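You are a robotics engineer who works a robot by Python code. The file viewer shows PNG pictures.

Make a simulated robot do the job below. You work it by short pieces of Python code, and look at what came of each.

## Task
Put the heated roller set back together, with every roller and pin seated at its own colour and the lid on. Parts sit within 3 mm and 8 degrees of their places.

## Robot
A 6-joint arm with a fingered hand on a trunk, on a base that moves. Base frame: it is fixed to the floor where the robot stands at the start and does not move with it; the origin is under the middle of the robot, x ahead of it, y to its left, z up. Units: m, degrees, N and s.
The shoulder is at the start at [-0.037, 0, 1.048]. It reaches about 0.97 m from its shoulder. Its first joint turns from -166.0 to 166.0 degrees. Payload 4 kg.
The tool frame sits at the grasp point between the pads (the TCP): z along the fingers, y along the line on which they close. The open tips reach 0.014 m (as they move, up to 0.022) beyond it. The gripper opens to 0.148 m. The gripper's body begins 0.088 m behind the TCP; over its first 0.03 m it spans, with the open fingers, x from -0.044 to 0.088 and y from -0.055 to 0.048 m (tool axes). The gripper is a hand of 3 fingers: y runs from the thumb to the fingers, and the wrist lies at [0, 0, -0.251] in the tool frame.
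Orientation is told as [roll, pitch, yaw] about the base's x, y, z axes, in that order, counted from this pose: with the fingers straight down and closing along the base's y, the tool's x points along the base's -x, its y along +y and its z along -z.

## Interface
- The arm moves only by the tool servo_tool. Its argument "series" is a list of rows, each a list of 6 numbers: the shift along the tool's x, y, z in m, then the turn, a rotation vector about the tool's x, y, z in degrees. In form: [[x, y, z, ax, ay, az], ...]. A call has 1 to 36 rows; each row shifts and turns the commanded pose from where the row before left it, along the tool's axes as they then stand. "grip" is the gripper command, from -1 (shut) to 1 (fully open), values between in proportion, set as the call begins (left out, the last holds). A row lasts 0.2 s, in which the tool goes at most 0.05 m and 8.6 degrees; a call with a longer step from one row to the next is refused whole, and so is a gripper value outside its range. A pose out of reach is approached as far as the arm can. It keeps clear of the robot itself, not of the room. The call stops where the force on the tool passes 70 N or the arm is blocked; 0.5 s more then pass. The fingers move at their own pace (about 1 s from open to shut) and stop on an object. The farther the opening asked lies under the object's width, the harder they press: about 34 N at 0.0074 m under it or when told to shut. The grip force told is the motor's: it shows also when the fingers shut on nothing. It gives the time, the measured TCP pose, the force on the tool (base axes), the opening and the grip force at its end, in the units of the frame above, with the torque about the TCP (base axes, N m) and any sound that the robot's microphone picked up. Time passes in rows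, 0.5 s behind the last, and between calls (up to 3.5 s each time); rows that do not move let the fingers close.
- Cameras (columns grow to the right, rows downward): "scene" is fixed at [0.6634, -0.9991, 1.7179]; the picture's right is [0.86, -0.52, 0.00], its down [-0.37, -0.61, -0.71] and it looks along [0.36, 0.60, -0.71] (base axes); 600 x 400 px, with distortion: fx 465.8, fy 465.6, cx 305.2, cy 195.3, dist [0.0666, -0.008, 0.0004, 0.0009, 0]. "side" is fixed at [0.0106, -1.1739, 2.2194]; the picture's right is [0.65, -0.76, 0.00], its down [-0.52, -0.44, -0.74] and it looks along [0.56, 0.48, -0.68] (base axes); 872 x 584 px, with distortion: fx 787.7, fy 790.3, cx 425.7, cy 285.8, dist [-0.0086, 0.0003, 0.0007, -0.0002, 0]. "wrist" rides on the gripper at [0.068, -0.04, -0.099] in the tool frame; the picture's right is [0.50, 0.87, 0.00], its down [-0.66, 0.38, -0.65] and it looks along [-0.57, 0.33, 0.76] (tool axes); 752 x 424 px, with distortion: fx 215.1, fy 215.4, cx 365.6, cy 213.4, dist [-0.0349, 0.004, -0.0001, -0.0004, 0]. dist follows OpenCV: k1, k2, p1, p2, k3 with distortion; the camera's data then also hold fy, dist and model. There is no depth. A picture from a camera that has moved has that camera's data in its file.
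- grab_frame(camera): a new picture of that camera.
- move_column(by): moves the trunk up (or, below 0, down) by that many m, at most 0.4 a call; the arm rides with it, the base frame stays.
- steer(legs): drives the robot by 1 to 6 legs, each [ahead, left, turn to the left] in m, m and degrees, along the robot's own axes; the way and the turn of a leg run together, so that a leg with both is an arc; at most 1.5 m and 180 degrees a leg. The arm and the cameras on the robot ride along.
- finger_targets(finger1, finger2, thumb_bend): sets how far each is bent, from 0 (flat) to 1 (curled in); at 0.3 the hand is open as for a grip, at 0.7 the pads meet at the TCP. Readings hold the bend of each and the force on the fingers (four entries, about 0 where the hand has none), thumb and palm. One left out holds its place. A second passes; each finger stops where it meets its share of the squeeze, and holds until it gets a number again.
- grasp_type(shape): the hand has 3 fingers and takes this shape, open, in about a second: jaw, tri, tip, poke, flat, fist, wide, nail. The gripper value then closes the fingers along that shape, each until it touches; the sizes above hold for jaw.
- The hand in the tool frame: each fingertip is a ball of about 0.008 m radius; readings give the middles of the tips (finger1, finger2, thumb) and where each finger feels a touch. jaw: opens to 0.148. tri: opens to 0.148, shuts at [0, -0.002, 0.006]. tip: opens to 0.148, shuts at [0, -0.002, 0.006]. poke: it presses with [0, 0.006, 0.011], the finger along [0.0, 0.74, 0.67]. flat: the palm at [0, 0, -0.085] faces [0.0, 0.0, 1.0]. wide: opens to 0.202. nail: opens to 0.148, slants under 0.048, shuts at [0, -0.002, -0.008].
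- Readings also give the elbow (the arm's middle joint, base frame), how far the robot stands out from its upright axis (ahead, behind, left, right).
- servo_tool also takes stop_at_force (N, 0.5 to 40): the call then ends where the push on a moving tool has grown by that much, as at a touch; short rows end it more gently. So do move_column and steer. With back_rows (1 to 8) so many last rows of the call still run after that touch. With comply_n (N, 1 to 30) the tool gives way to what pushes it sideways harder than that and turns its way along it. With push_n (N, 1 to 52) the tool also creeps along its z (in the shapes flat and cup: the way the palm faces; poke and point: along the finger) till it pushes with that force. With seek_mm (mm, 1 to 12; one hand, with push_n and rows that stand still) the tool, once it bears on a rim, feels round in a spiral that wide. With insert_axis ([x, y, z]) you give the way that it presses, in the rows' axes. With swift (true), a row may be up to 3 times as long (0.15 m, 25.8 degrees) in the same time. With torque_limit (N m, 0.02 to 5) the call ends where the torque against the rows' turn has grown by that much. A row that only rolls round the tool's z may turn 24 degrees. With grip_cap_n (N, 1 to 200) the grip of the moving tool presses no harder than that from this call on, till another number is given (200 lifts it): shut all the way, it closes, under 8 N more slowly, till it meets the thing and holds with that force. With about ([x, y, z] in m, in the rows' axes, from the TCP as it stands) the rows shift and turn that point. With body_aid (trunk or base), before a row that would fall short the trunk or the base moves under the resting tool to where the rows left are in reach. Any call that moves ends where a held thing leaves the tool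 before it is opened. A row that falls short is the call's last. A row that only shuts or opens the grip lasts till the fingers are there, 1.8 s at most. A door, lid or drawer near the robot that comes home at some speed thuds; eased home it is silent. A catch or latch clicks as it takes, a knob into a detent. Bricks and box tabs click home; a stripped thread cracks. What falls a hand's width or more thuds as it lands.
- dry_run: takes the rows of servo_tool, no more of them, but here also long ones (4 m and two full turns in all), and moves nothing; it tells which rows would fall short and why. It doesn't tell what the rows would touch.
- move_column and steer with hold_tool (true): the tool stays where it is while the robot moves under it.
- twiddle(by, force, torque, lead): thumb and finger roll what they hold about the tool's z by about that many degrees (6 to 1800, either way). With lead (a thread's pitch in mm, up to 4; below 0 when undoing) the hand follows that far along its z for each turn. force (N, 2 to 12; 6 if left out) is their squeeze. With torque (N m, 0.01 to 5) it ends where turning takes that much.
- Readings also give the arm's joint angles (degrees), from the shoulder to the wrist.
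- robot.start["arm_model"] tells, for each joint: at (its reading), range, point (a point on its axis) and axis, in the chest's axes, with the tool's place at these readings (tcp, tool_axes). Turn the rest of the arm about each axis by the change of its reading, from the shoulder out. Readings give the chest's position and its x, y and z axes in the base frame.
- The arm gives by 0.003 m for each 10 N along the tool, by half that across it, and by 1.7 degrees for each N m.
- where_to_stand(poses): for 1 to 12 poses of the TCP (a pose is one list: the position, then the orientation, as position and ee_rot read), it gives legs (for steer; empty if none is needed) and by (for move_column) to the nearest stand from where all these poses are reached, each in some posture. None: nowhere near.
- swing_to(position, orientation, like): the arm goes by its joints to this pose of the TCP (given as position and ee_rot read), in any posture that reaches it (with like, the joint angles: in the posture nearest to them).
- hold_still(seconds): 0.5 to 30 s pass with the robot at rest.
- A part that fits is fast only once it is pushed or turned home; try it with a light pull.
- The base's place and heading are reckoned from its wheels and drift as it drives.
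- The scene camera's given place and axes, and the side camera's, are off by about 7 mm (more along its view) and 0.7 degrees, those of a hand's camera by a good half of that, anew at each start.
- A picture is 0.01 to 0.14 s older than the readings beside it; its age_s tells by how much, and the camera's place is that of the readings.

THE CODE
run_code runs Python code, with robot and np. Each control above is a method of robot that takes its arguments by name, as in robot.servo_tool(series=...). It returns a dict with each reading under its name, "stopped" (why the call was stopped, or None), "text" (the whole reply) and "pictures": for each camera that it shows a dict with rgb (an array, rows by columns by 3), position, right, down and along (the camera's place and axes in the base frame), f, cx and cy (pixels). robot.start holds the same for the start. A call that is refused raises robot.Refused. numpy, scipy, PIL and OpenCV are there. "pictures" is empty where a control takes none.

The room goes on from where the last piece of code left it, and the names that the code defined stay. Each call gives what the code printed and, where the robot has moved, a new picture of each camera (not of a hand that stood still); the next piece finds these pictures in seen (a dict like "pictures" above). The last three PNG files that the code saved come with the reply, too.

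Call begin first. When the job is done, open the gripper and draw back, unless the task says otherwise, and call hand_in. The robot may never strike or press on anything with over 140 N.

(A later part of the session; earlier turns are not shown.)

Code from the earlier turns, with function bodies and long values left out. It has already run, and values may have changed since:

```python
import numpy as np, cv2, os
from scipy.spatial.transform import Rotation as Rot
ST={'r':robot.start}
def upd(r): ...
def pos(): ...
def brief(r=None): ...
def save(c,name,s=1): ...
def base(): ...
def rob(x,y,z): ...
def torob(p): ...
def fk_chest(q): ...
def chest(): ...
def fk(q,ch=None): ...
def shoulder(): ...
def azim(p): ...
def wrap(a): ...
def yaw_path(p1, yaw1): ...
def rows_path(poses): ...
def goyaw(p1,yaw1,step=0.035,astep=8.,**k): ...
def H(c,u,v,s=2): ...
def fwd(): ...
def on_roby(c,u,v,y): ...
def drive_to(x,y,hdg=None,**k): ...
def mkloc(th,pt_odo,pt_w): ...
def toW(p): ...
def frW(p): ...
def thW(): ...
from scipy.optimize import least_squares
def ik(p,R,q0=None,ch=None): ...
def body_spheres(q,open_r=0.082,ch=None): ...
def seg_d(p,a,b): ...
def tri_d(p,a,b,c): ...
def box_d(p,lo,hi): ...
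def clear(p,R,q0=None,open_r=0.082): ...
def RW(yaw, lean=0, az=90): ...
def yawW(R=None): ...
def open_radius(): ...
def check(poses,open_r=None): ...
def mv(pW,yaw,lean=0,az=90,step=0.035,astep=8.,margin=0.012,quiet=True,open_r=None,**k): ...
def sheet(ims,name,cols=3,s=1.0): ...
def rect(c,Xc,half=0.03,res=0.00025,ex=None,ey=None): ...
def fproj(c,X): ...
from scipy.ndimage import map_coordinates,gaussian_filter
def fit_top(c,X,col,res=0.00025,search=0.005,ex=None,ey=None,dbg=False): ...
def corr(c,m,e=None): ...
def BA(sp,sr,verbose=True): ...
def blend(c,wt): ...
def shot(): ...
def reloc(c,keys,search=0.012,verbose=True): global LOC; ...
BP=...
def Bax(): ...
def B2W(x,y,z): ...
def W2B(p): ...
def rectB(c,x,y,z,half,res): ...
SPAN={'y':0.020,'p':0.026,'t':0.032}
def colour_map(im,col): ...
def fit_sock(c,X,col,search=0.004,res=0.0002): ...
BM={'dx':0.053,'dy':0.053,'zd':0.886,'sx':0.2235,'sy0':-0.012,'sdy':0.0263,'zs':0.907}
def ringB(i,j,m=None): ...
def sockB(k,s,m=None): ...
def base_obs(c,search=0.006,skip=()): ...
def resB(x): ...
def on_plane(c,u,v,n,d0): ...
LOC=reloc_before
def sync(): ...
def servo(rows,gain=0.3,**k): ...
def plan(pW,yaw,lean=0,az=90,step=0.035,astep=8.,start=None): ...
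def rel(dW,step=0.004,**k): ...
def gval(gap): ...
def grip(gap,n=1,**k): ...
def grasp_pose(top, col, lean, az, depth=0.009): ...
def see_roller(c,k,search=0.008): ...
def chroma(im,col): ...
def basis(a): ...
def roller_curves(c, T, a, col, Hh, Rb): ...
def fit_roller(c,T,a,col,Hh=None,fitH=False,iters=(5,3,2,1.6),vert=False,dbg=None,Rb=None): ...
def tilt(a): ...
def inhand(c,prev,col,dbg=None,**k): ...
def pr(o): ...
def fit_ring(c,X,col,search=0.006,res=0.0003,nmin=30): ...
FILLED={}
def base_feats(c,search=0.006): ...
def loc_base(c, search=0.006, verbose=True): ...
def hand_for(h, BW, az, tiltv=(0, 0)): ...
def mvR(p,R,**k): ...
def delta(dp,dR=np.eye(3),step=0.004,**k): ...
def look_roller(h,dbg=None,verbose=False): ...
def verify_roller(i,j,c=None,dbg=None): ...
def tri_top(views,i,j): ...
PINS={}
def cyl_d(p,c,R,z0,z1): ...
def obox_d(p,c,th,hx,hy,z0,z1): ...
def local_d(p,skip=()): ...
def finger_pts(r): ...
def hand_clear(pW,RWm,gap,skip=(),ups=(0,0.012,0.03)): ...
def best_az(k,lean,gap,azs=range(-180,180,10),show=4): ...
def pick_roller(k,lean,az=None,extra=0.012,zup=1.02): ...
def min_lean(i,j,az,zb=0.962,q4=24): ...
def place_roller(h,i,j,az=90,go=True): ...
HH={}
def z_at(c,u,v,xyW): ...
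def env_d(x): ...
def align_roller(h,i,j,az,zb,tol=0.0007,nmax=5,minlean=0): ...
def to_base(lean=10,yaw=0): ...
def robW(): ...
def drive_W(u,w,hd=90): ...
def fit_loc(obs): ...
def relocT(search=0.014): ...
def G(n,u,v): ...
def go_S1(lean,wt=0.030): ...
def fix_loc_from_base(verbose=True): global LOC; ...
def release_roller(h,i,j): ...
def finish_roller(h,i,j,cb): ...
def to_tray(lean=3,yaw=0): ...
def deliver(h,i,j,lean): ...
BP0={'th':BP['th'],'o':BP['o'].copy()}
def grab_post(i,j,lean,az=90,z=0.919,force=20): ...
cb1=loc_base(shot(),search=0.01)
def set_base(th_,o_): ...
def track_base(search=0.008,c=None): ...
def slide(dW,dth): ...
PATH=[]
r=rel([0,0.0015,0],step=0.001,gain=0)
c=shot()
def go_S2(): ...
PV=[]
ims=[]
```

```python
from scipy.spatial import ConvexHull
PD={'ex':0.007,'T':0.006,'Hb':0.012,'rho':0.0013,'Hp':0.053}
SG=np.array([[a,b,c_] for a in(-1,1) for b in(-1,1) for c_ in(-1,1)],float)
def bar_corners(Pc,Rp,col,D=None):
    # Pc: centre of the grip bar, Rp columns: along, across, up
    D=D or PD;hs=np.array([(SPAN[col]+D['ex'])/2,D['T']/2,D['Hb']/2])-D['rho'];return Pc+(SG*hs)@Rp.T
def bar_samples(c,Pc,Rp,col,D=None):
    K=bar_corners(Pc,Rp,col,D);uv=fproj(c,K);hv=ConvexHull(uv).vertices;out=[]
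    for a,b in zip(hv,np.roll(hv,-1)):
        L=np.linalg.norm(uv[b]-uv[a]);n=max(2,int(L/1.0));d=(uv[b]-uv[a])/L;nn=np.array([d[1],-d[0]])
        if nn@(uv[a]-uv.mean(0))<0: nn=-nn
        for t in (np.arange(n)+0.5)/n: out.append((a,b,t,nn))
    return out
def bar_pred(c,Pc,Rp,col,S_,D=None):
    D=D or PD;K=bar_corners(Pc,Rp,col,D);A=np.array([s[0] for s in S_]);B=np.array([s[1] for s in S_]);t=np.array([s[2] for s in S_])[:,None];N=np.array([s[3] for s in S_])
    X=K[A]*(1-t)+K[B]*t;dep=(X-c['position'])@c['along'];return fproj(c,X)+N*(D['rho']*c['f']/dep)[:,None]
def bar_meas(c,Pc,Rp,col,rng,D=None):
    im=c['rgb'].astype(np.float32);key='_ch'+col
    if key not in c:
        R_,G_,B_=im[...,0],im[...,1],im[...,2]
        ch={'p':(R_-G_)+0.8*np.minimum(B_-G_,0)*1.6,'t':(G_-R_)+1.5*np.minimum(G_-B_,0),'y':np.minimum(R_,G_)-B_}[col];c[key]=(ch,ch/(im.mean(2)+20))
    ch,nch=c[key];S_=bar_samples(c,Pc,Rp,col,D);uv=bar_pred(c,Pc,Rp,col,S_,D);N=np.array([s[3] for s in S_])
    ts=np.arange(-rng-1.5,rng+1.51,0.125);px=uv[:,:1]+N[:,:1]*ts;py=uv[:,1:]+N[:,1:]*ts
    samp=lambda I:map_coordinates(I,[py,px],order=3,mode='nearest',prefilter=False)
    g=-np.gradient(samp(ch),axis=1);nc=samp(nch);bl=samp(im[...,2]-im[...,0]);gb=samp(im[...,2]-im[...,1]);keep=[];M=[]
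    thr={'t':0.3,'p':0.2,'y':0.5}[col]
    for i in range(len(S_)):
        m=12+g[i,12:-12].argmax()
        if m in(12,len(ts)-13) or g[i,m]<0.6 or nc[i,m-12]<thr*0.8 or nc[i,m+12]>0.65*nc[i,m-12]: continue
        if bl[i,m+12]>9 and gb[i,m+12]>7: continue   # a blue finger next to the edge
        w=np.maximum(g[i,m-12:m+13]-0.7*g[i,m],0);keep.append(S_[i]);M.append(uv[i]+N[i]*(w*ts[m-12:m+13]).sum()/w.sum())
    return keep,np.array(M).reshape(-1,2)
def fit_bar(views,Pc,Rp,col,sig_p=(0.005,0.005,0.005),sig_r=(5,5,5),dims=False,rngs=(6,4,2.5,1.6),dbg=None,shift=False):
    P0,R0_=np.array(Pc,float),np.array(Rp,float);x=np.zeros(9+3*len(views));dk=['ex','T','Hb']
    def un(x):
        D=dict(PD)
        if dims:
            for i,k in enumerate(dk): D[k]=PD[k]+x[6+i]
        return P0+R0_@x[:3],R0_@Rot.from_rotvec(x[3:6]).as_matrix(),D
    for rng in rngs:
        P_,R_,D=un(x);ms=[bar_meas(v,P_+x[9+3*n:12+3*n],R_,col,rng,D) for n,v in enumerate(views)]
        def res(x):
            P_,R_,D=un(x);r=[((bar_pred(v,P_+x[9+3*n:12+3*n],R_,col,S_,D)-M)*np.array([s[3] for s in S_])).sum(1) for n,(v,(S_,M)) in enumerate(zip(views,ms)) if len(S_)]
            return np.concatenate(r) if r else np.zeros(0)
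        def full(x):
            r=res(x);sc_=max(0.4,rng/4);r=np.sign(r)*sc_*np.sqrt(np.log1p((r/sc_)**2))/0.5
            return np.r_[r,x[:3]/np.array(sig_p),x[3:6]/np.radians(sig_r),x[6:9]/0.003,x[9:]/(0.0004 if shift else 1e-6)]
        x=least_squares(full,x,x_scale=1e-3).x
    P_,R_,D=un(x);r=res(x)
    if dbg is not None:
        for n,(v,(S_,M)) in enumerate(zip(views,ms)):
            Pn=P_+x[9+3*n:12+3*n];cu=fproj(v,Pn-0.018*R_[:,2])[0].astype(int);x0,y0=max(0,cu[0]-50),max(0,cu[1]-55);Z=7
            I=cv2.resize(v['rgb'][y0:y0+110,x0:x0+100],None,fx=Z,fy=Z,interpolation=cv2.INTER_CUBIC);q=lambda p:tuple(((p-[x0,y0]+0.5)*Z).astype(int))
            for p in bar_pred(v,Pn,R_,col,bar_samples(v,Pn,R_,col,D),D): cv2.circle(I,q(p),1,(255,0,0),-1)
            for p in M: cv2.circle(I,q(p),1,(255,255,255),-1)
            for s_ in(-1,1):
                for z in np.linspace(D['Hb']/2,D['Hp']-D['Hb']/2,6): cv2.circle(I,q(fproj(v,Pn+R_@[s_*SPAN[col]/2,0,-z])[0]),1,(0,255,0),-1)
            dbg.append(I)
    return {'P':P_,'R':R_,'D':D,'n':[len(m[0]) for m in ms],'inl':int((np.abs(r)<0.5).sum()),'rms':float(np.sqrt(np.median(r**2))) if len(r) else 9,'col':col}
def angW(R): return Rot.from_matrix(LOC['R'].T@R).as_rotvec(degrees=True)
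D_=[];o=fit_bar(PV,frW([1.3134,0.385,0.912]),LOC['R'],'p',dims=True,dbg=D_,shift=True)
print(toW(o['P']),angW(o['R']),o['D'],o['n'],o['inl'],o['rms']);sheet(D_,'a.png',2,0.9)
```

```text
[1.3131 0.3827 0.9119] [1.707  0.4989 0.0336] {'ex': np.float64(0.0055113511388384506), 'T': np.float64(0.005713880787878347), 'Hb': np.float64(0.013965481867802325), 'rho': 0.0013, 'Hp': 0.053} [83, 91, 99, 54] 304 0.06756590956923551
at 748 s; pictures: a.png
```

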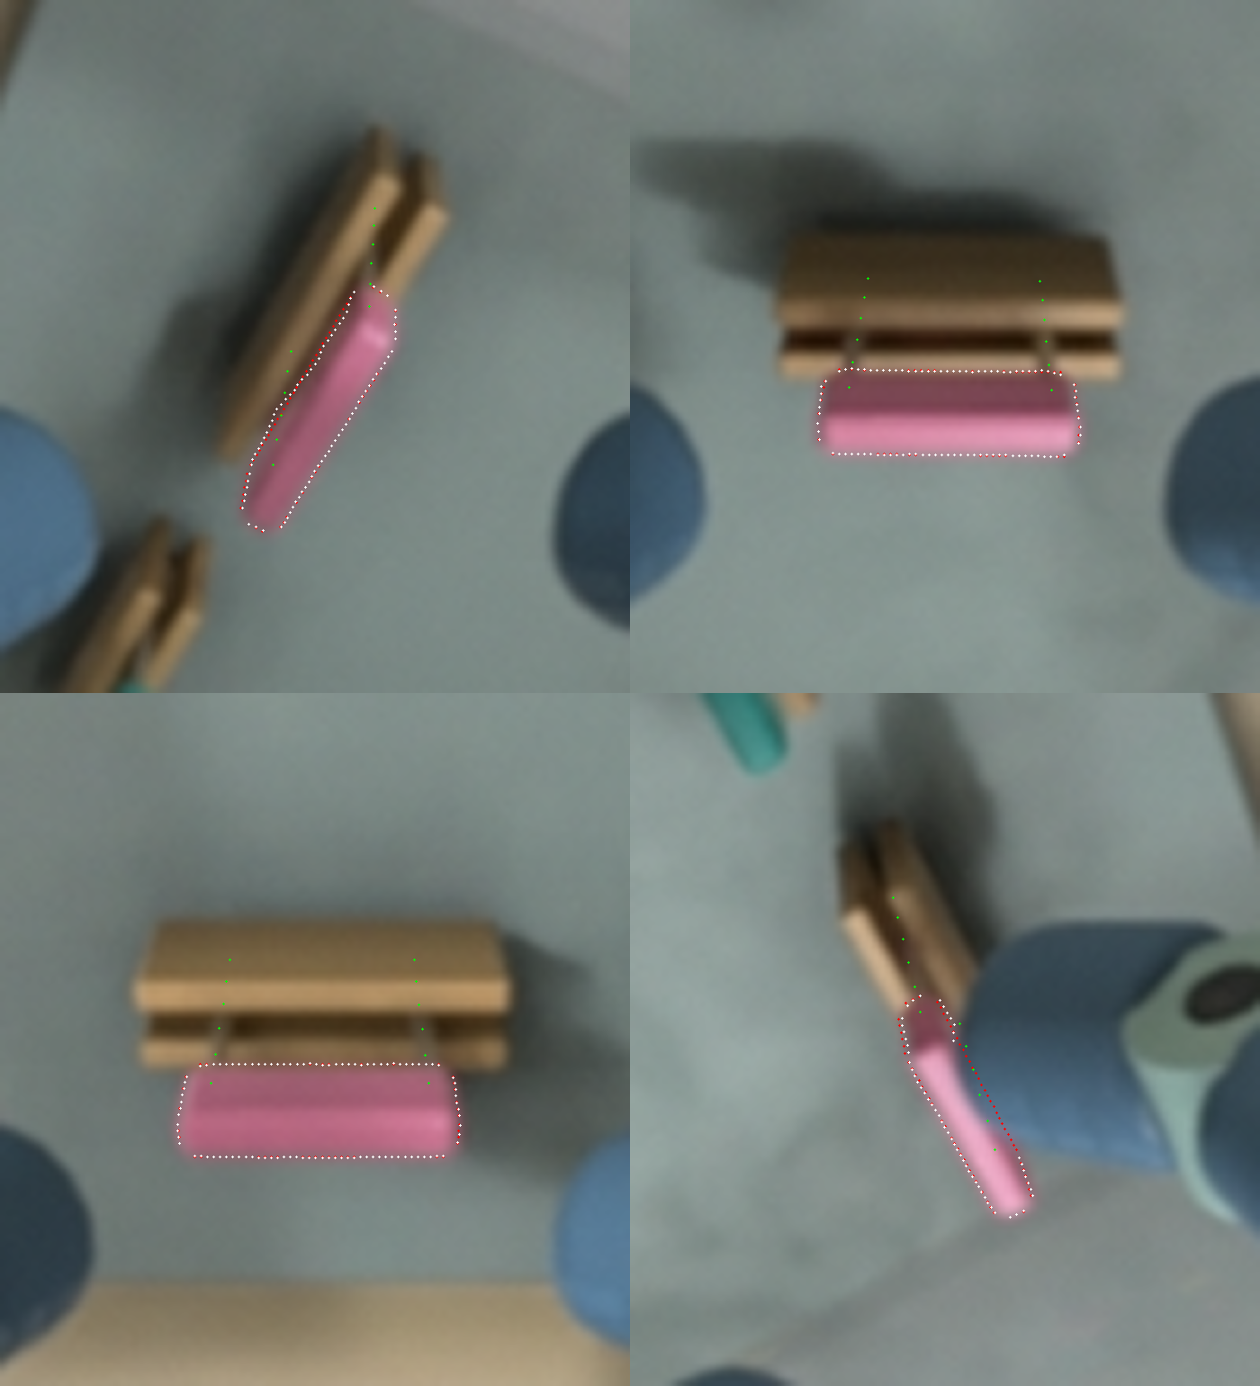

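```python
PD.update({'ex':0.0055,'T':0.0057,'Hb':0.014,'Hp':0.054})
def pin_grasp_pose(Pw,lean,az=90,yoff=0.0035):
    R=LOC['R'].T@RW(az-90,lean,az);return np.array(Pw)-R@np.array([0,-yoff,0.006-0.0005])
def pick_pin(nm,lean,force=10):
    v=PINS[nm];col=v['col'];gap=0.028;grip(gap);Pw=np.array([v['c'][0],v['c'][1],0.912])
    g=pin_grasp_pose(Pw,lean);cl=hand_clear(g,LOC['R'].T@RW(0,lean,90),gap,skip=(nm,));print(' clearance',cl);assert cl[0]>0.003
    mv([g[0],g[1],1.0],0,lean,90);mv(g+[0,0,0.055],0,lean,90,step=0.02)
    c=shot();o=fit_bar([c],frW(Pw),LOC['R'],col,sig_p=(0.008,0.008,0.0005),sig_r=(1.5,0.5,2),rngs=(10,7,4,2.5,1.6))
    print(' seen off',((toW(o['P'])-Pw)*1000).round(1),angW(o['R']).round(1),o['n'],o['inl'])
    if o['inl']<35: D_=[];fit_bar([c],o['P'],o['R'],col,dbg=D_);sheet(D_,'a.png',1);raise RuntimeError('pin not seen well')
    Pw=toW(o['P']);az=90+angW(o['R'])[2]*0.5
    e=toW(c['tp'])-pin_grasp_pose(Pw,lean);rel([-e[0],-e[1],0.024-e[2]],step=0.008)
    for it in range(4):
        c=shot();o=fit_bar([c],frW(Pw),LOC['R'],col,sig_p=(0.004,0.004,0.0005),sig_r=(1.5,0.5,2),rngs=(4,2.5,1.6));Pw=toW(o['P']);e=toW(c['tp'])-pin_grasp_pose(Pw,lean)
        print(' pregrasp err',(e*1000).round(1),o['n'],o['inl'])
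        if it==0:
            r=rel([-e[0]*0.8,-e[1]*0.8,-e[2]],step=0.004,stop_at_force=3)
            if r['stopped']: raise RuntimeError('stopped going down')
        elif (np.linalg.norm(e[:2])<0.0009 and abs(e[2])<0.0012) or it==3: break
        else: rel(-e*0.7,step=0.001)
    h={'Pt':c['tR'].T@(o['P']-c['tp']),'Rt':c['tR'].T@o['R'],'col':col};HH['pre']=c
    r=grip(0,n=3,grip_cap_n=4);r=grip(0,n=2,grip_cap_n=force);print(' gap',r['finger_gap'],r['finger forces'],r['fingertips'],r.get('touch'),r['wrist_force'])
    HH['closed']=shot()
    r=rel([0,0,0.03],step=0.003,stop_at_force=6)
    if r['stopped']: raise RuntimeError('stopped lifting')
    rel([0,0,1.02-toW(pos())[2]],step=0.02);v['tray']=False;HH['h']=h;return h
h=pick_pin('P2',4);c=shot();brief()
D_=[];o=fit_bar([c],c['tp']+c['tR']@h['Pt'],c['tR']@h['Rt'],'p',sig_p=(0.002,0.002,0.002),sig_r=(5,5,5),rngs=(3,2.5,1.6),dbg=D_)
print(c['tR'].T@(o['P']-c['tp']),angW(o['R']),o['n'],o['inl'])
sheet([cv2.resize(x['rgb'][125:235,310:410],None,fx=7,fy=7,interpolation=cv2.INTER_CUBIC) for x in(HH['closed'],c)]+D_,'a.png',3,0.9)
```

```text
clearance (np.float64(0.00794995691746146), 'lid')
 seen off [-0.1 -1.7 -0.1] [ 1.6  0.1 -0.2] [85] 75
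 pregrasp err [ 0.6 -1.4 23.4] [99] 96
 pregrasp err [-0.4  1.3  0.8] [94] 81
 pregrasp err [-0.6  1.   1.2] [100] 87
 pregrasp err [-0.8 -0.4  1. ] [94] 88
 gap 0.0069 [8.1, 8.7, 0.0, 0.1, 9.3, 0.0] [[0.0075, 0.0051, 0.005], [-0.0045, 0.0047, 0.005], [0.0003, -0.0126, 0.0043]] [[0.0042, 0.0013, 0.005], [-0.0033, 0.001, 0.0043], [0.0004, -0.0068, 0.0062]] [0.7, 1.4, -1.2]
t 764.6 p [1.1211, -0.8163, 1.0191] e [4.0, 0.1, -55.5] F [-0.5, -0.5, -0.8] T [-0.01, 0.0, -0.03] gap 0.0061 gf 10.1 stop None 
   q [33.4, 19.4, 0.0, 115.2, 6.9, 39.0, -37.9] elb [0.8448, -0.8244, 1.4973] base [0.6701, -0.8449, 34.8] trunk [-0.317, 0.0]
[-0.0002 -0.0042  0.0057] [ 6.6123 -3.2921 -0.3559] [33] 33
at 765 s; pictures: scene, wrist, side, a.png
```

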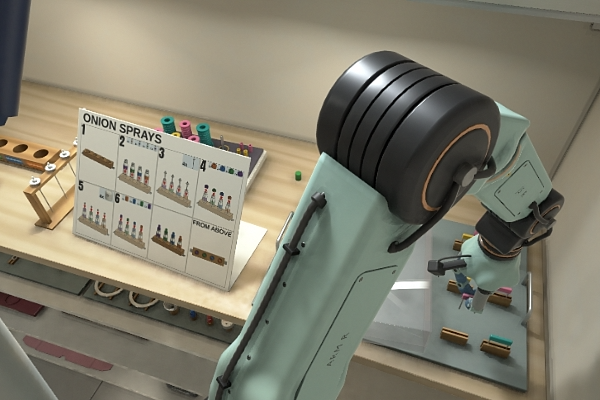

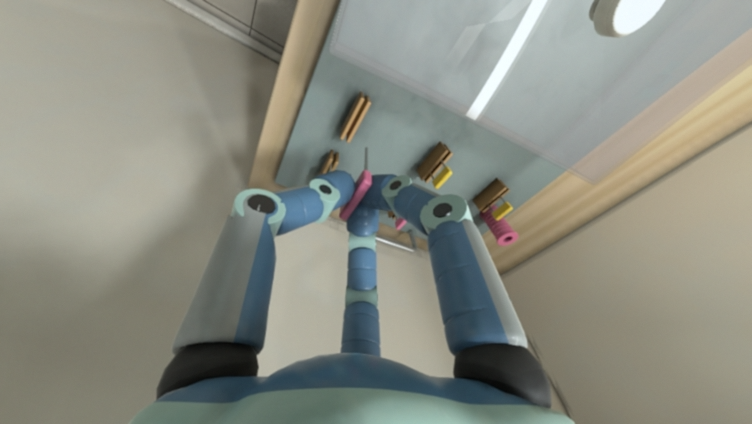

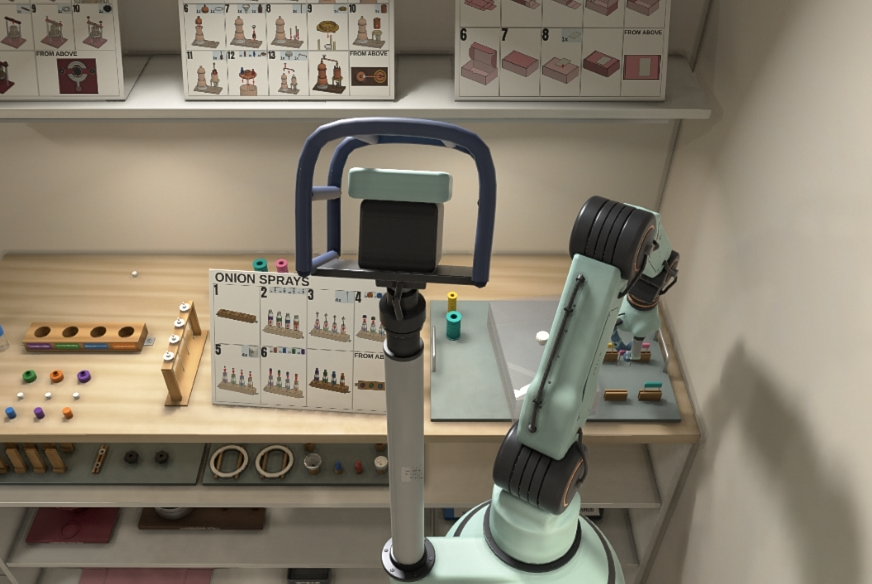

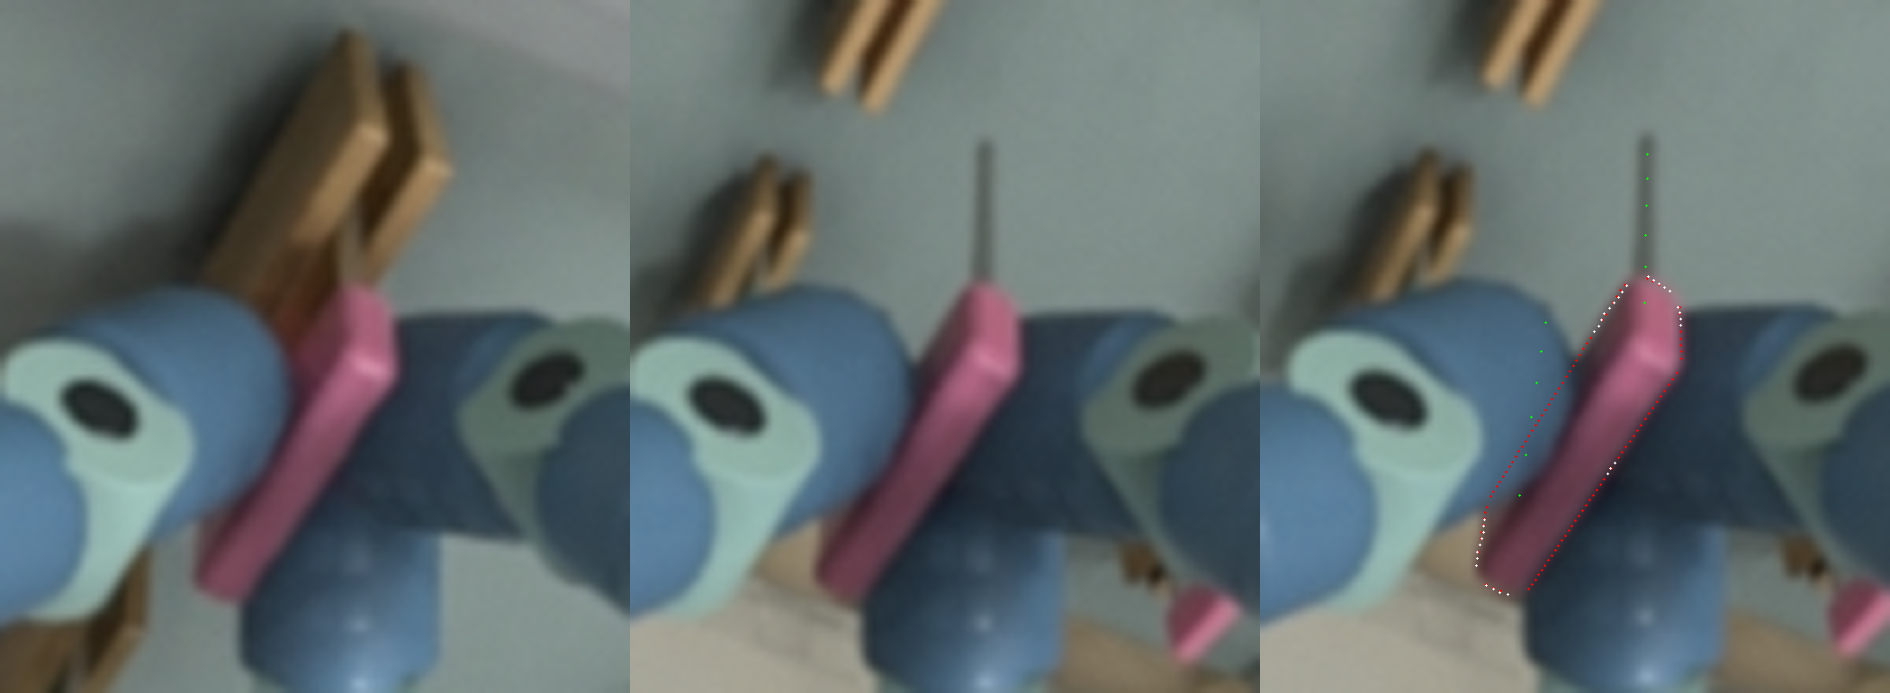

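```python
def thumb_hidden(c,uv):
    tips=np.array(c['tips']);t=tips[2];j=np.array([0,-0.030,-0.010]);hid=np.zeros(len(uv),bool)
    for s in np.linspace(0,1,6):
        X=c['tp']+c['tR']@(t*(1-s)+j*s);p=fproj(c,X)[0];rad=0.0098*c['f']/((X-c['position'])@c['along'])+1.5
        hid|=np.linalg.norm(uv-p,axis=1)<rad
    return hid
_shot0=shot if '_shot0' not in globals() else _shot0
def shot():
    c=_shot0();c['tips']=[[0.007,0.004,0.006],[-0.007,0.004,0.006],[0,-np.hypot(*ST['r']['fingertips'][2][:2]),0.006]];return c
def bar_meas_hand(c,Pc,Rp,col,rng):
    im=c['rgb'].astype(np.float32);R_,G_,B_=im[...,0],im[...,1],im[...,2]
    ch={'p':(R_-G_)+1.3*np.minimum(B_-G_,0),'t':(G_-R_)+1.8*np.minimum(G_-B_,0),'y':np.minimum(R_,G_)-B_}[col];nch=ch/(im.mean(2)+20)
    S_=bar_samples(c,Pc,Rp,col);uv=bar_pred(c,Pc,Rp,col,S_);N=np.array([s[3] for s in S_]);hid=thumb_hidden(c,uv)
    ts=np.arange(-rng-1.5,rng+1.51,0.125);px=uv[:,:1]+N[:,:1]*ts;py=uv[:,1:]+N[:,1:]*ts
    samp=lambda I:map_coordinates(I,[py,px],order=3,mode='nearest',prefilter=False)
    g=-np.gradient(samp(ch),axis=1);nc=samp(nch);keep=[];M=[];thr={'t':0.2,'p':0.15,'y':0.35}[col]
    for i in range(len(S_)):
        m=12+g[i,12:-12].argmax()
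        if hid[i] or m in(12,len(ts)-13) or g[i,m]<0.5 or nc[i,m-12]<thr or nc[i,m+12]>0.65*nc[i,m-12]: continue
        w=np.maximum(g[i,m-12:m+13]-0.7*g[i,m],0);keep.append(S_[i]);M.append(uv[i]+N[i]*(w*ts[m-12:m+13]).sum()/w.sum())
    return keep,np.array(M).reshape(-1,2)
def leg_meas(c,Pc,Rp,col,s,rng=5):
    # centre line and tip of one leg against a plain background
    L=c['rgb'].astype(np.float32);top=fproj(c,Pc+Rp@[s*SPAN[col]/2,0,-PD['Hb']/2-0.007])[0];tip=fproj(c,Pc+Rp@[s*SPAN[col]/2,0,PD['Hb']/2-PD['Hp']])[0]
    d=tip-top;ln=np.linalg.norm(d);d/=ln;n=np.array([d[1],-d[0]])
    def ridge(p,dn):
        v=[np.stack([map_coordinates(L[...,i],[q[...,1],q[...,0]],order=3,mode='nearest',prefilter=False) for i in range(3)],-1) for q in(p,p+3.2*dn,p-3.2*dn)]
        return np.linalg.norm(v[0]-(v[1]+v[2])/2,axis=-1)-0.7*np.linalg.norm(v[1]-v[2],axis=-1)
    ts=np.linspace(0,0.85,14)[:,None];best=None
    offs=np.arange(-rng,rng+.01,0.1);o0=np.arange(-2,2.01,0.2)
    pts_=top+(tip-top)*ts[None,None]+n*(o0[:,None,None,None]*(1-ts[None,None])+offs[None,:,None,None]*ts[None,None])
    sc_=ridge(pts_,n).mean(-1);a,b=np.unravel_index(sc_.argmax(),sc_.shape)
    top2=top+n*o0[a];tip2=tip+n*offs[b];d2=(tip2-top2)/np.linalg.norm(tip2-top2)
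    tt=np.arange(0.4*ln,ln+9,0.1);rp=ridge(top2+d2*tt[:,None],n);lvl=np.median(rp[(tt>ln-7)&(tt<ln-3)])
    k=np.where((rp<0.5*lvl)&(tt>ln-5))[0]
    ok=len(k)>0 and lvl>6 and rp[k[0]+25:k[0]+45].mean()<0.3*lvl if len(k) and k[0]+30<len(rp) else False
    return {'top':top2,'d':d2,'n':np.array([d2[1],-d2[0]]),'score':float(sc_.max()),'tip':top2+d2*tt[k[0]] if ok else None,'lvl':float(lvl)}
def fit_pin_hand(c,h,sig_p=(0.0015,0.001,0.001),sig_r=(4,1.5,2),legs=True,fitH=False,dbg=None):
    col=h['col'];P0=c['tp']+c['tR']@h['Pt'];R0_=c['tR']@h['Rt'];x=np.zeros(7)
    un=lambda x:(P0+R0_@x[:3],R0_@Rot.from_rotvec(x[3:6]).as_matrix(),PD['Hp']+x[6])
    s=1 if (c['tR'].T@R0_[:,0])[0]>0 else -1;lg=None
    for n_,rng in enumerate((3,2.5,1.6)):
        P_,R_,Hp=un(x);S_,M=bar_meas_hand(c,P_,R_,col,rng);N=np.array([q[3] for q in S_])
        if legs and n_<2:
            lg=leg_meas(c,P_,R_,col,s,rng=7 if n_==0 else 3)
            if lg['score']<5: lg=None
        def full(x):
            P_,R_,Hp=un(x);r=((bar_pred(c,P_,R_,col,S_)-M)*N).sum(1);sc_=max(0.4,rng/4);r=np.sign(r)*sc_*np.sqrt(np.log1p((r/sc_)**2))/0.6;ex=[]
            if lg:
                for z in(PD['Hb']/2+0.012,0.03,Hp-PD['Hb']/2-0.004): ex.append((fproj(c,P_+R_@[s*SPAN[col]/2,0,-z])[0]-lg['top'])@lg['n']/0.15)
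                if lg['tip'] is not None: ex.append(((fproj(c,P_+R_@[s*SPAN[col]/2,0,PD['Hb']/2-Hp])[0]-lg['tip'])@lg['d']+0.8)/0.25)
            return np.r_[r,ex,x[:3]/np.array(sig_p),x[3:6]/np.radians(sig_r),x[6]/(0.01 if fitH else 1e-6)]
        x=least_squares(full,x,x_scale=1e-3).x
    P_,R_,Hp=un(x);r=((bar_pred(c,P_,R_,col,S_)-M)*N).sum(1)
    o={'P':P_,'R':R_,'col':col,'Pt':c['tR'].T@(P_-c['tp']),'Rt':c['tR'].T@R_,'Hp':Hp,'inl':int((np.abs(r)<0.5).sum()),'leg':lg}
    o['B']=P_+R_@[0,0,PD['Hb']/2-Hp];o['Bt']=c['tR'].T@(o['B']-c['tp'])
    if dbg is not None:
        cu=fproj(c,P_-0.012*R_[:,2])[0].astype(int);x0,y0=cu[0]-45,cu[1]-55;Z=7
        I=cv2.resize(c['rgb'][y0:y0+105,x0:x0+90],None,fx=Z,fy=Z,interpolation=cv2.INTER_CUBIC);q=lambda p:tuple(((p-[x0,y0]+0.5)*Z).astype(int))
        for p in bar_pred(c,P_,R_,col,bar_samples(c,P_,R_,col)): cv2.circle(I,q(p),1,(255,0,0),-1)
        for p in M: cv2.circle(I,q(p),1,(255,255,255),-1)
        for s_ in(-1,1):
            for z in np.linspace(PD['Hb']/2,Hp-PD['Hb']/2,6): cv2.circle(I,q(fproj(c,P_+R_@[s_*SPAN[col]/2,0,-z])[0]),2,(0,255,0),-1)
        if lg and lg['tip'] is not None: cv2.circle(I,q(lg['tip']),4,(255,255,0),1)
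        dbg.append(I)
    return o
FL=np.diag([-1.,1,-1])
def prp(o): print('bar_t',(o['Pt']*1000).round(1),'tips_t',(o['Bt']*1000).round(1),'rot in hand',Rot.from_matrix(FL.T@o['Rt']).as_rotvec(degrees=True).round(1),'world',angW(o['R']).round(1),'Hp',round(o['Hp']*1000,1),'inl',o['inl'],'leg',o['leg'] and (round(o['leg']['score'],1),o['leg']['tip'] is not None))
print('pre',(h['Pt']*1000).round(1),Rot.from_matrix(FL.T@h['Rt']).as_rotvec(degrees=True).round(1))
c=shot();D_=[]
o=fit_pin_hand(c,h,dbg=D_);prp(o)
o2=fit_pin_hand(c,h,sig_r=(4,0.2,2),fitH=True,dbg=D_);prp(o2)
o3=fit_pin_hand(c,h,sig_r=(4,8,2),fitH=True);prp(o3)
upd(robot.hold_still(seconds=8));c=shot();o4=fit_pin_hand(c,o,dbg=D_);prp(o4);sheet(D_,'a.png',3)
```

```text
pre [-0.9 -3.1  6.6] [-3.3 -0.1  0.2]
bar_t [-0.6 -4.1  6.5] tips_t [-1.9 -3.1 53.5] rot in hand [ 1.2 -1.5 -0.4] world [ 5.2 -1.4 -0.4] Hp 54.0 inl 70 leg (61.3, True)
bar_t [-0.7 -4.1  6.7] tips_t [-0.8 -3.7 51. ] rot in hand [ 0.5 -0.2 -0.2] world [ 4.5 -0.1 -0.3] Hp 51.3 inl 69 leg (61.2, True)
bar_t [-0.6 -4.1  6.4] tips_t [-3.6 -2.2 57.4] rot in hand [ 2.1 -3.3 -0.6] world [ 6.1 -3.1 -0.7] Hp 58.2 inl 76 leg (61.2, True)
bar_t [-0.2 -4.3  6.1] tips_t [-1.8 -3.4 53.1] rot in hand [ 1.1 -1.9  0.3] world [ 5.  -1.7  0.2] Hp 54.0 inl 73 leg (61.9, True)
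at 773 s; pictures: scene, wrist, side, a.png
```

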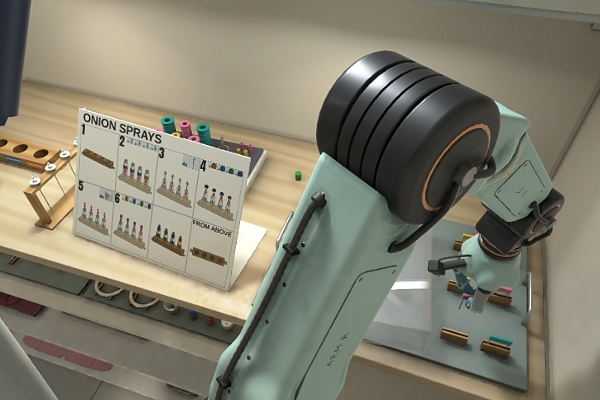

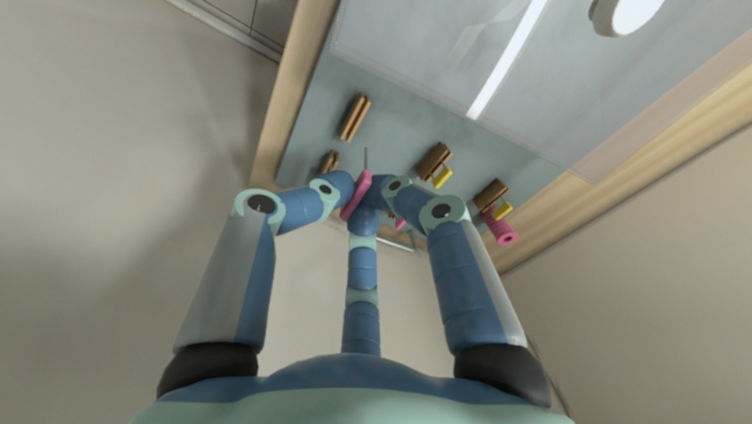

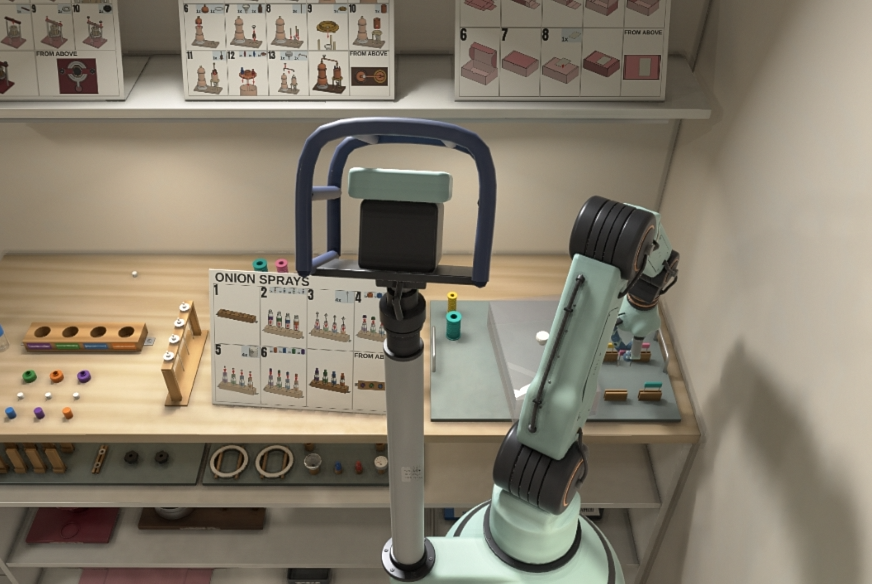

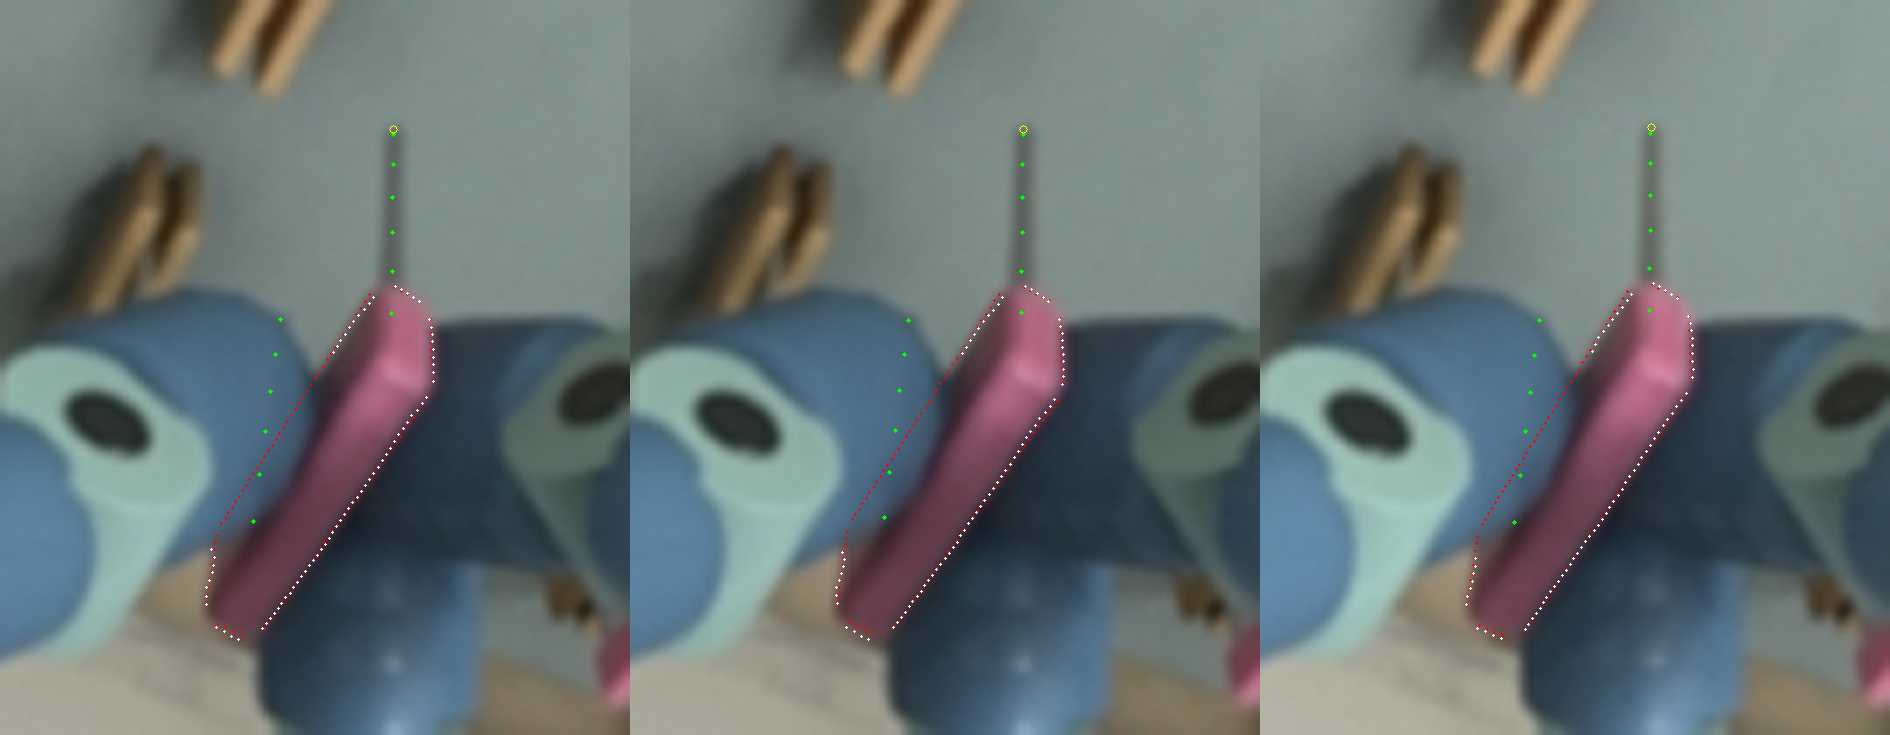

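```python
PD['Hp']=0.053;PINTOP=0.941
def pin_hand_for(h,BW,tiltdeg=0):
    # pin square to the base, its tips' middle at BW, its top leaning toward the robot by tiltdeg
    Rp=LOC['R']@Rot.from_euler('z',BP['th']).as_matrix()@Rot.from_euler('x',tiltdeg,degrees=True).as_matrix()
    R=Rp@h['Rt'].T;return frW(BW)-R@h['Bt'],R
def pin_min_tilt(h,k,zb,q4=23):
    for t in np.arange(0,15,0.5):
        p,R=pin_hand_for(h,B2W(*sockB(k,0)[:2],zb),t);q,e=ik(p,R,[0,55,0,50,0,65,0])
        if e<1e-4 and q[3]>=q4: return float(t)
def pin_to_base(h,k):
    go_S1(0,wt=0.033);mv((1.05,0.57,1.02),0,0,90);mv((0.96,0.66,1.02),0,0,90);mv((0.845,0.665,1.02),0,0,90)
    c=shot();D_=[];h=fit_pin_hand(c,h,dbg=D_);prp(h)
    mv((0.68,0.68,1.02),0,0,90);fix_loc_from_base();w=robW()
    if k>=4 and w[1]<0.029: drive_W(w[0],0.032,w[2]);fix_loc_from_base()
    t=pin_min_tilt(h,k,0.95);print(' tilt needed high',t,'low',pin_min_tilt(h,k,0.912))
    mvR(*pin_hand_for(h,B2W(*sockB(k,0)[:2],0.955),t+0.5 if t else 0))
    mvR(*pin_hand_for(h,B2W(*sockB(k,0)[:2],0.922),t),step=0.01)
    c=loc_base(shot());h2=fit_pin_hand(c,h,legs=False,sig_r=(2,1,2),dbg=D_);prp(h2);h3=fit_pin_hand(c,h,dbg=D_);prp(h3)
    print(' tips off',((W2B(toW(c['tp']+c['tR']@h['Bt']))-sockB(k,0))*1000).round(1));sheet(D_,'a.png',3);HH['h']=h;return h
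h=fit_pin_hand(shot(),o4);prp(h);h=pin_to_base(h,5);brief()
```

```text
bar_t [-0.  -4.4  5.9] tips_t [-1.3 -3.7 51.8] rot in hand [ 0.8 -1.6  0.2] world [ 4.8 -1.5  0.2] Hp 53.0 inl 72 leg (59.1, True)
 drove to [ 0.7128  0.0144 89.0352] None 
reloc ['t1', 'y1'] res px 0.06 robot [0.7087 0.0141] 89.29
 drive: None [1.5501 5.4747 1.67  ]
 drove to [ 0.705   0.0336 89.2949] None 
bar_t [-0.1 -4.4  5.3] tips_t [-1.3 -3.2 51.2] rot in hand [ 1.5 -1.6  0.9] world [ 1.6 -1.3  0.8] Hp 53.0 inl 73 leg (59.3, True)
 base fit 10 / 12 med px 0.11 shift mm [-1.   0.8  0.4] rot [ 0.   -0.    0.17]
 robot [ 0.706   0.0346 89.4671]
 tilt needed high 4.5 low 4.0
 base fit 14 / 14 med px 0.07 shift mm [-1.  -0.2  0.1] rot [-0.05  0.04 -0.04]
bar_t [ 0.1 -4.3  5.1] tips_t [-1.3 -1.6 51. ] rot in hand [ 3.4 -1.8  1.2] world [ 6.5 -0.4  2. ] Hp 53.0 inl 74 leg None
bar_t [ 0.1 -4.3  5. ] tips_t [-1.4 -1.4 50.9] rot in hand [ 3.6 -2.   1.2] world [ 6.8 -0.5  2.1] Hp 53.0 inl 74 leg None
 tips off [-1.4  0.2 14.2]
t 791.3 p [1.0886, -0.1151, 0.9741] e [3.2, 1.4, -54.9] F [0.3, 0.9, -0.4] T [0.0, 0.01, -0.02] gap 0.0054 gf 9.8 stop None 
   q [0.2, 67.2, 0.0, 30.2, 1.5, 75.4, -2.1] elb [0.7906, -0.3223, 1.2539] base [0.4883, -0.5163, 33.5] trunk [-0.317, 0.0]
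at 791 s; pictures: scene, wrist, side, a.png
```

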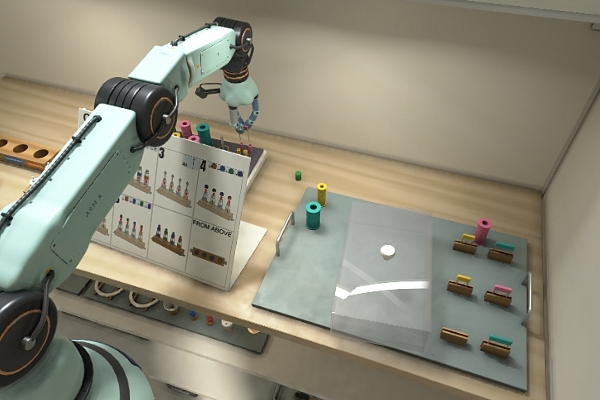

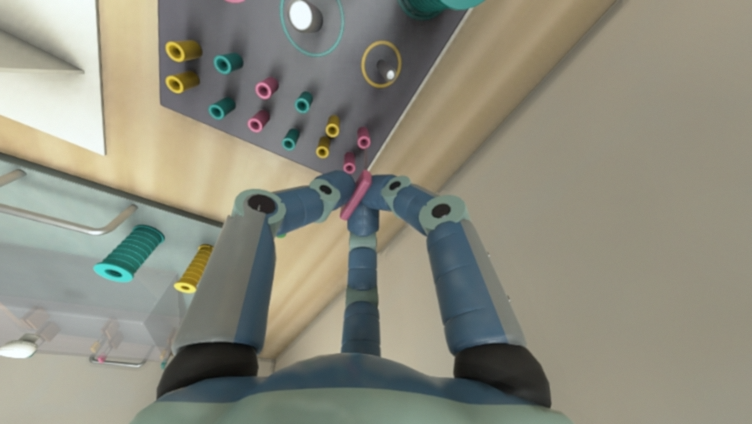

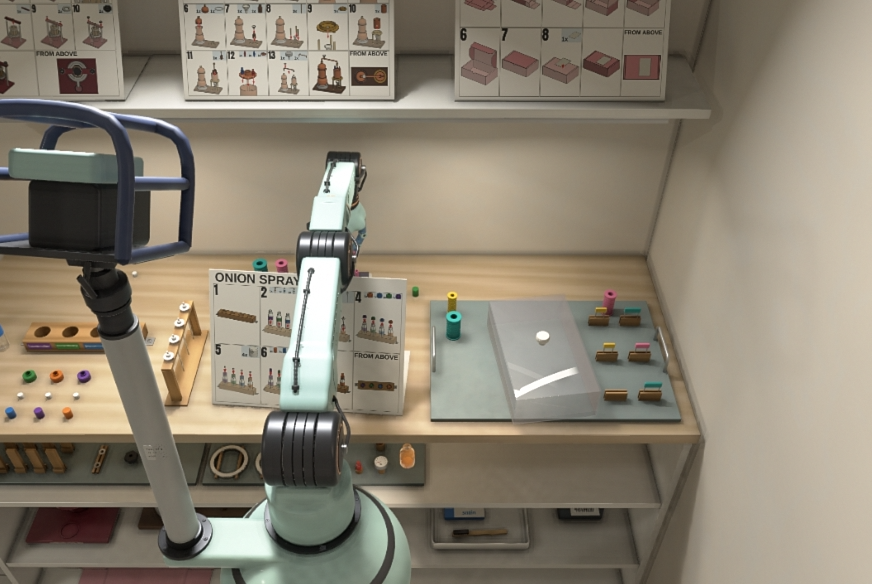

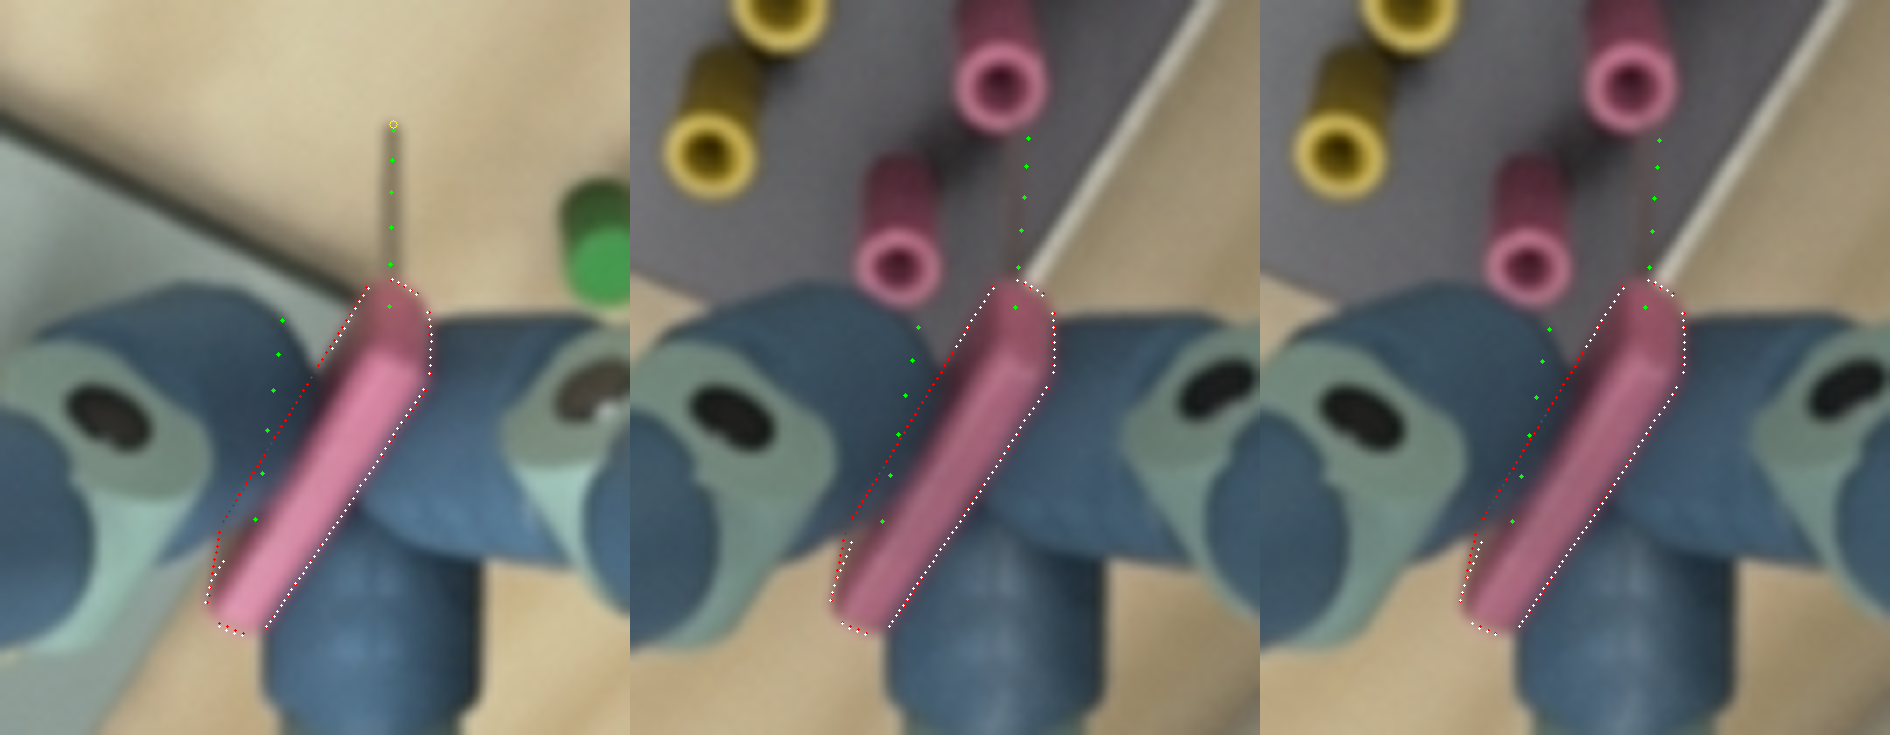

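```python
def look_pin(h):
    cb=loc_base(shot(),verbose=False)
    if cb is None or cb['nfeat']<4: raise RuntimeError('base fit poor')
    return cb
def align_pin(h,k,zb,t,tol=0.0006,nmax=6,off=(0,0)):
    tg=B2W(sockB(k,0)[0]+off[0],sockB(k,0)[1]+off[1],zb)
    for it in range(nmax):
        cb=look_pin(h);e=toW(cb['tp']+cb['tR']@h['Bt'])-tg;p,R=pin_hand_for(h,tg,t);dR=R@cb['tR'].T;ang=np.linalg.norm(Rot.from_matrix(dR).as_rotvec(degrees=True))
        print(f'  it{it} err',(e*1000).round(1),'ang',round(ang,1),'nf',cb['nfeat'],'q4',ST['r']['joint angles'][3])
        if np.linalg.norm(e[:2])<tol and abs(e[2])<0.0015 and ang<0.9: return cb,True
        if it==nmax-1: break
        if ang<0.6: dR=np.eye(3);p=frW(tg)-cb['tR']@h['Bt']
        dp=p-cb['tp']
        if np.linalg.norm(dp)<0.003: dp*=0.7
        r=delta(dp,dR,stop_at_force=2.5)
        if r['stopped']: print('  stopped',r['stopped']);return cb,False
    return cb,np.linalg.norm(e[:2])<0.0011
def feed_pin(h,k,d,t,dbg=None):
    ax=LOC['R']@Rot.from_euler('z',BP['th']).as_matrix()@np.array([0,np.sin(np.radians(t)),-np.cos(np.radians(t))])
    r=delta(ax*d,step=0.0015,stop_at_force=2.5);cb=look_pin(h);h2=fit_pin_hand(cb,h,legs=False,sig_r=(4,3,2),sig_p=(0.002,0.002,0.002),dbg=dbg)
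    print(' fed',r['stopped'],(LOC['R'].T@np.array(r['wrist_force'])).round(1),'tips (rigid)',((W2B(toW(cb['tp']+cb['tR']@h['Bt']))-sockB(k,0))*1000).round(1),'bar',((W2B(toW(h2['P']))-sockB(k,0))*1000).round(1));prp(h2);return cb,h2,r
cb_,ok=align_pin(h,5,BM['zs']+0.004,3.0);D_=[]
fit_pin_hand(cb_,h,legs=False,sig_r=(0.01,0.01,0.01),sig_p=(1e-5,1e-5,1e-5),dbg=D_)
if ok:
    cb_,h2,r=feed_pin(h,5,0.008,1.5,D_)
    if not r['stopped']: cb_,h2,r=feed_pin(h,5,0.006,1.5,D_)
sheet(D_,'a.png',3)
```

```text
it0 err [-1.4  0.2 10.2] ang 1.7 nf 14 q4 30.2
  it1 err [-0.1 -0.6 -0.4] ang 0.3 nf 13 q4 18.3
 fed None [ 0.7 -0.6 -0.1] tips (rigid) [ 0.7 -1.  -4.7] bar [ 0.9 -3.1 41.2]
bar_t [-0.  -4.2  5.3] tips_t [-1.3 -0.2 51.1] rot in hand [ 5.  -1.6  1.3] world [6.4 0.3 2.2] Hp 53.0 inl 69 leg None
 fed None [-0.1  0.3  0.2] tips (rigid) [-0.4 -0.4 -9.7] bar [-0.3 -2.6 36.6]
bar_t [ 0.2 -4.3  4.9] tips_t [-1.6 -0.7 50.7] rot in hand [ 4.5 -2.3  1.3] world [ 5.8 -0.2  2.1] Hp 53.0 inl 74 leg None
at 795 s; pictures: scene, wrist, side, a.png
```

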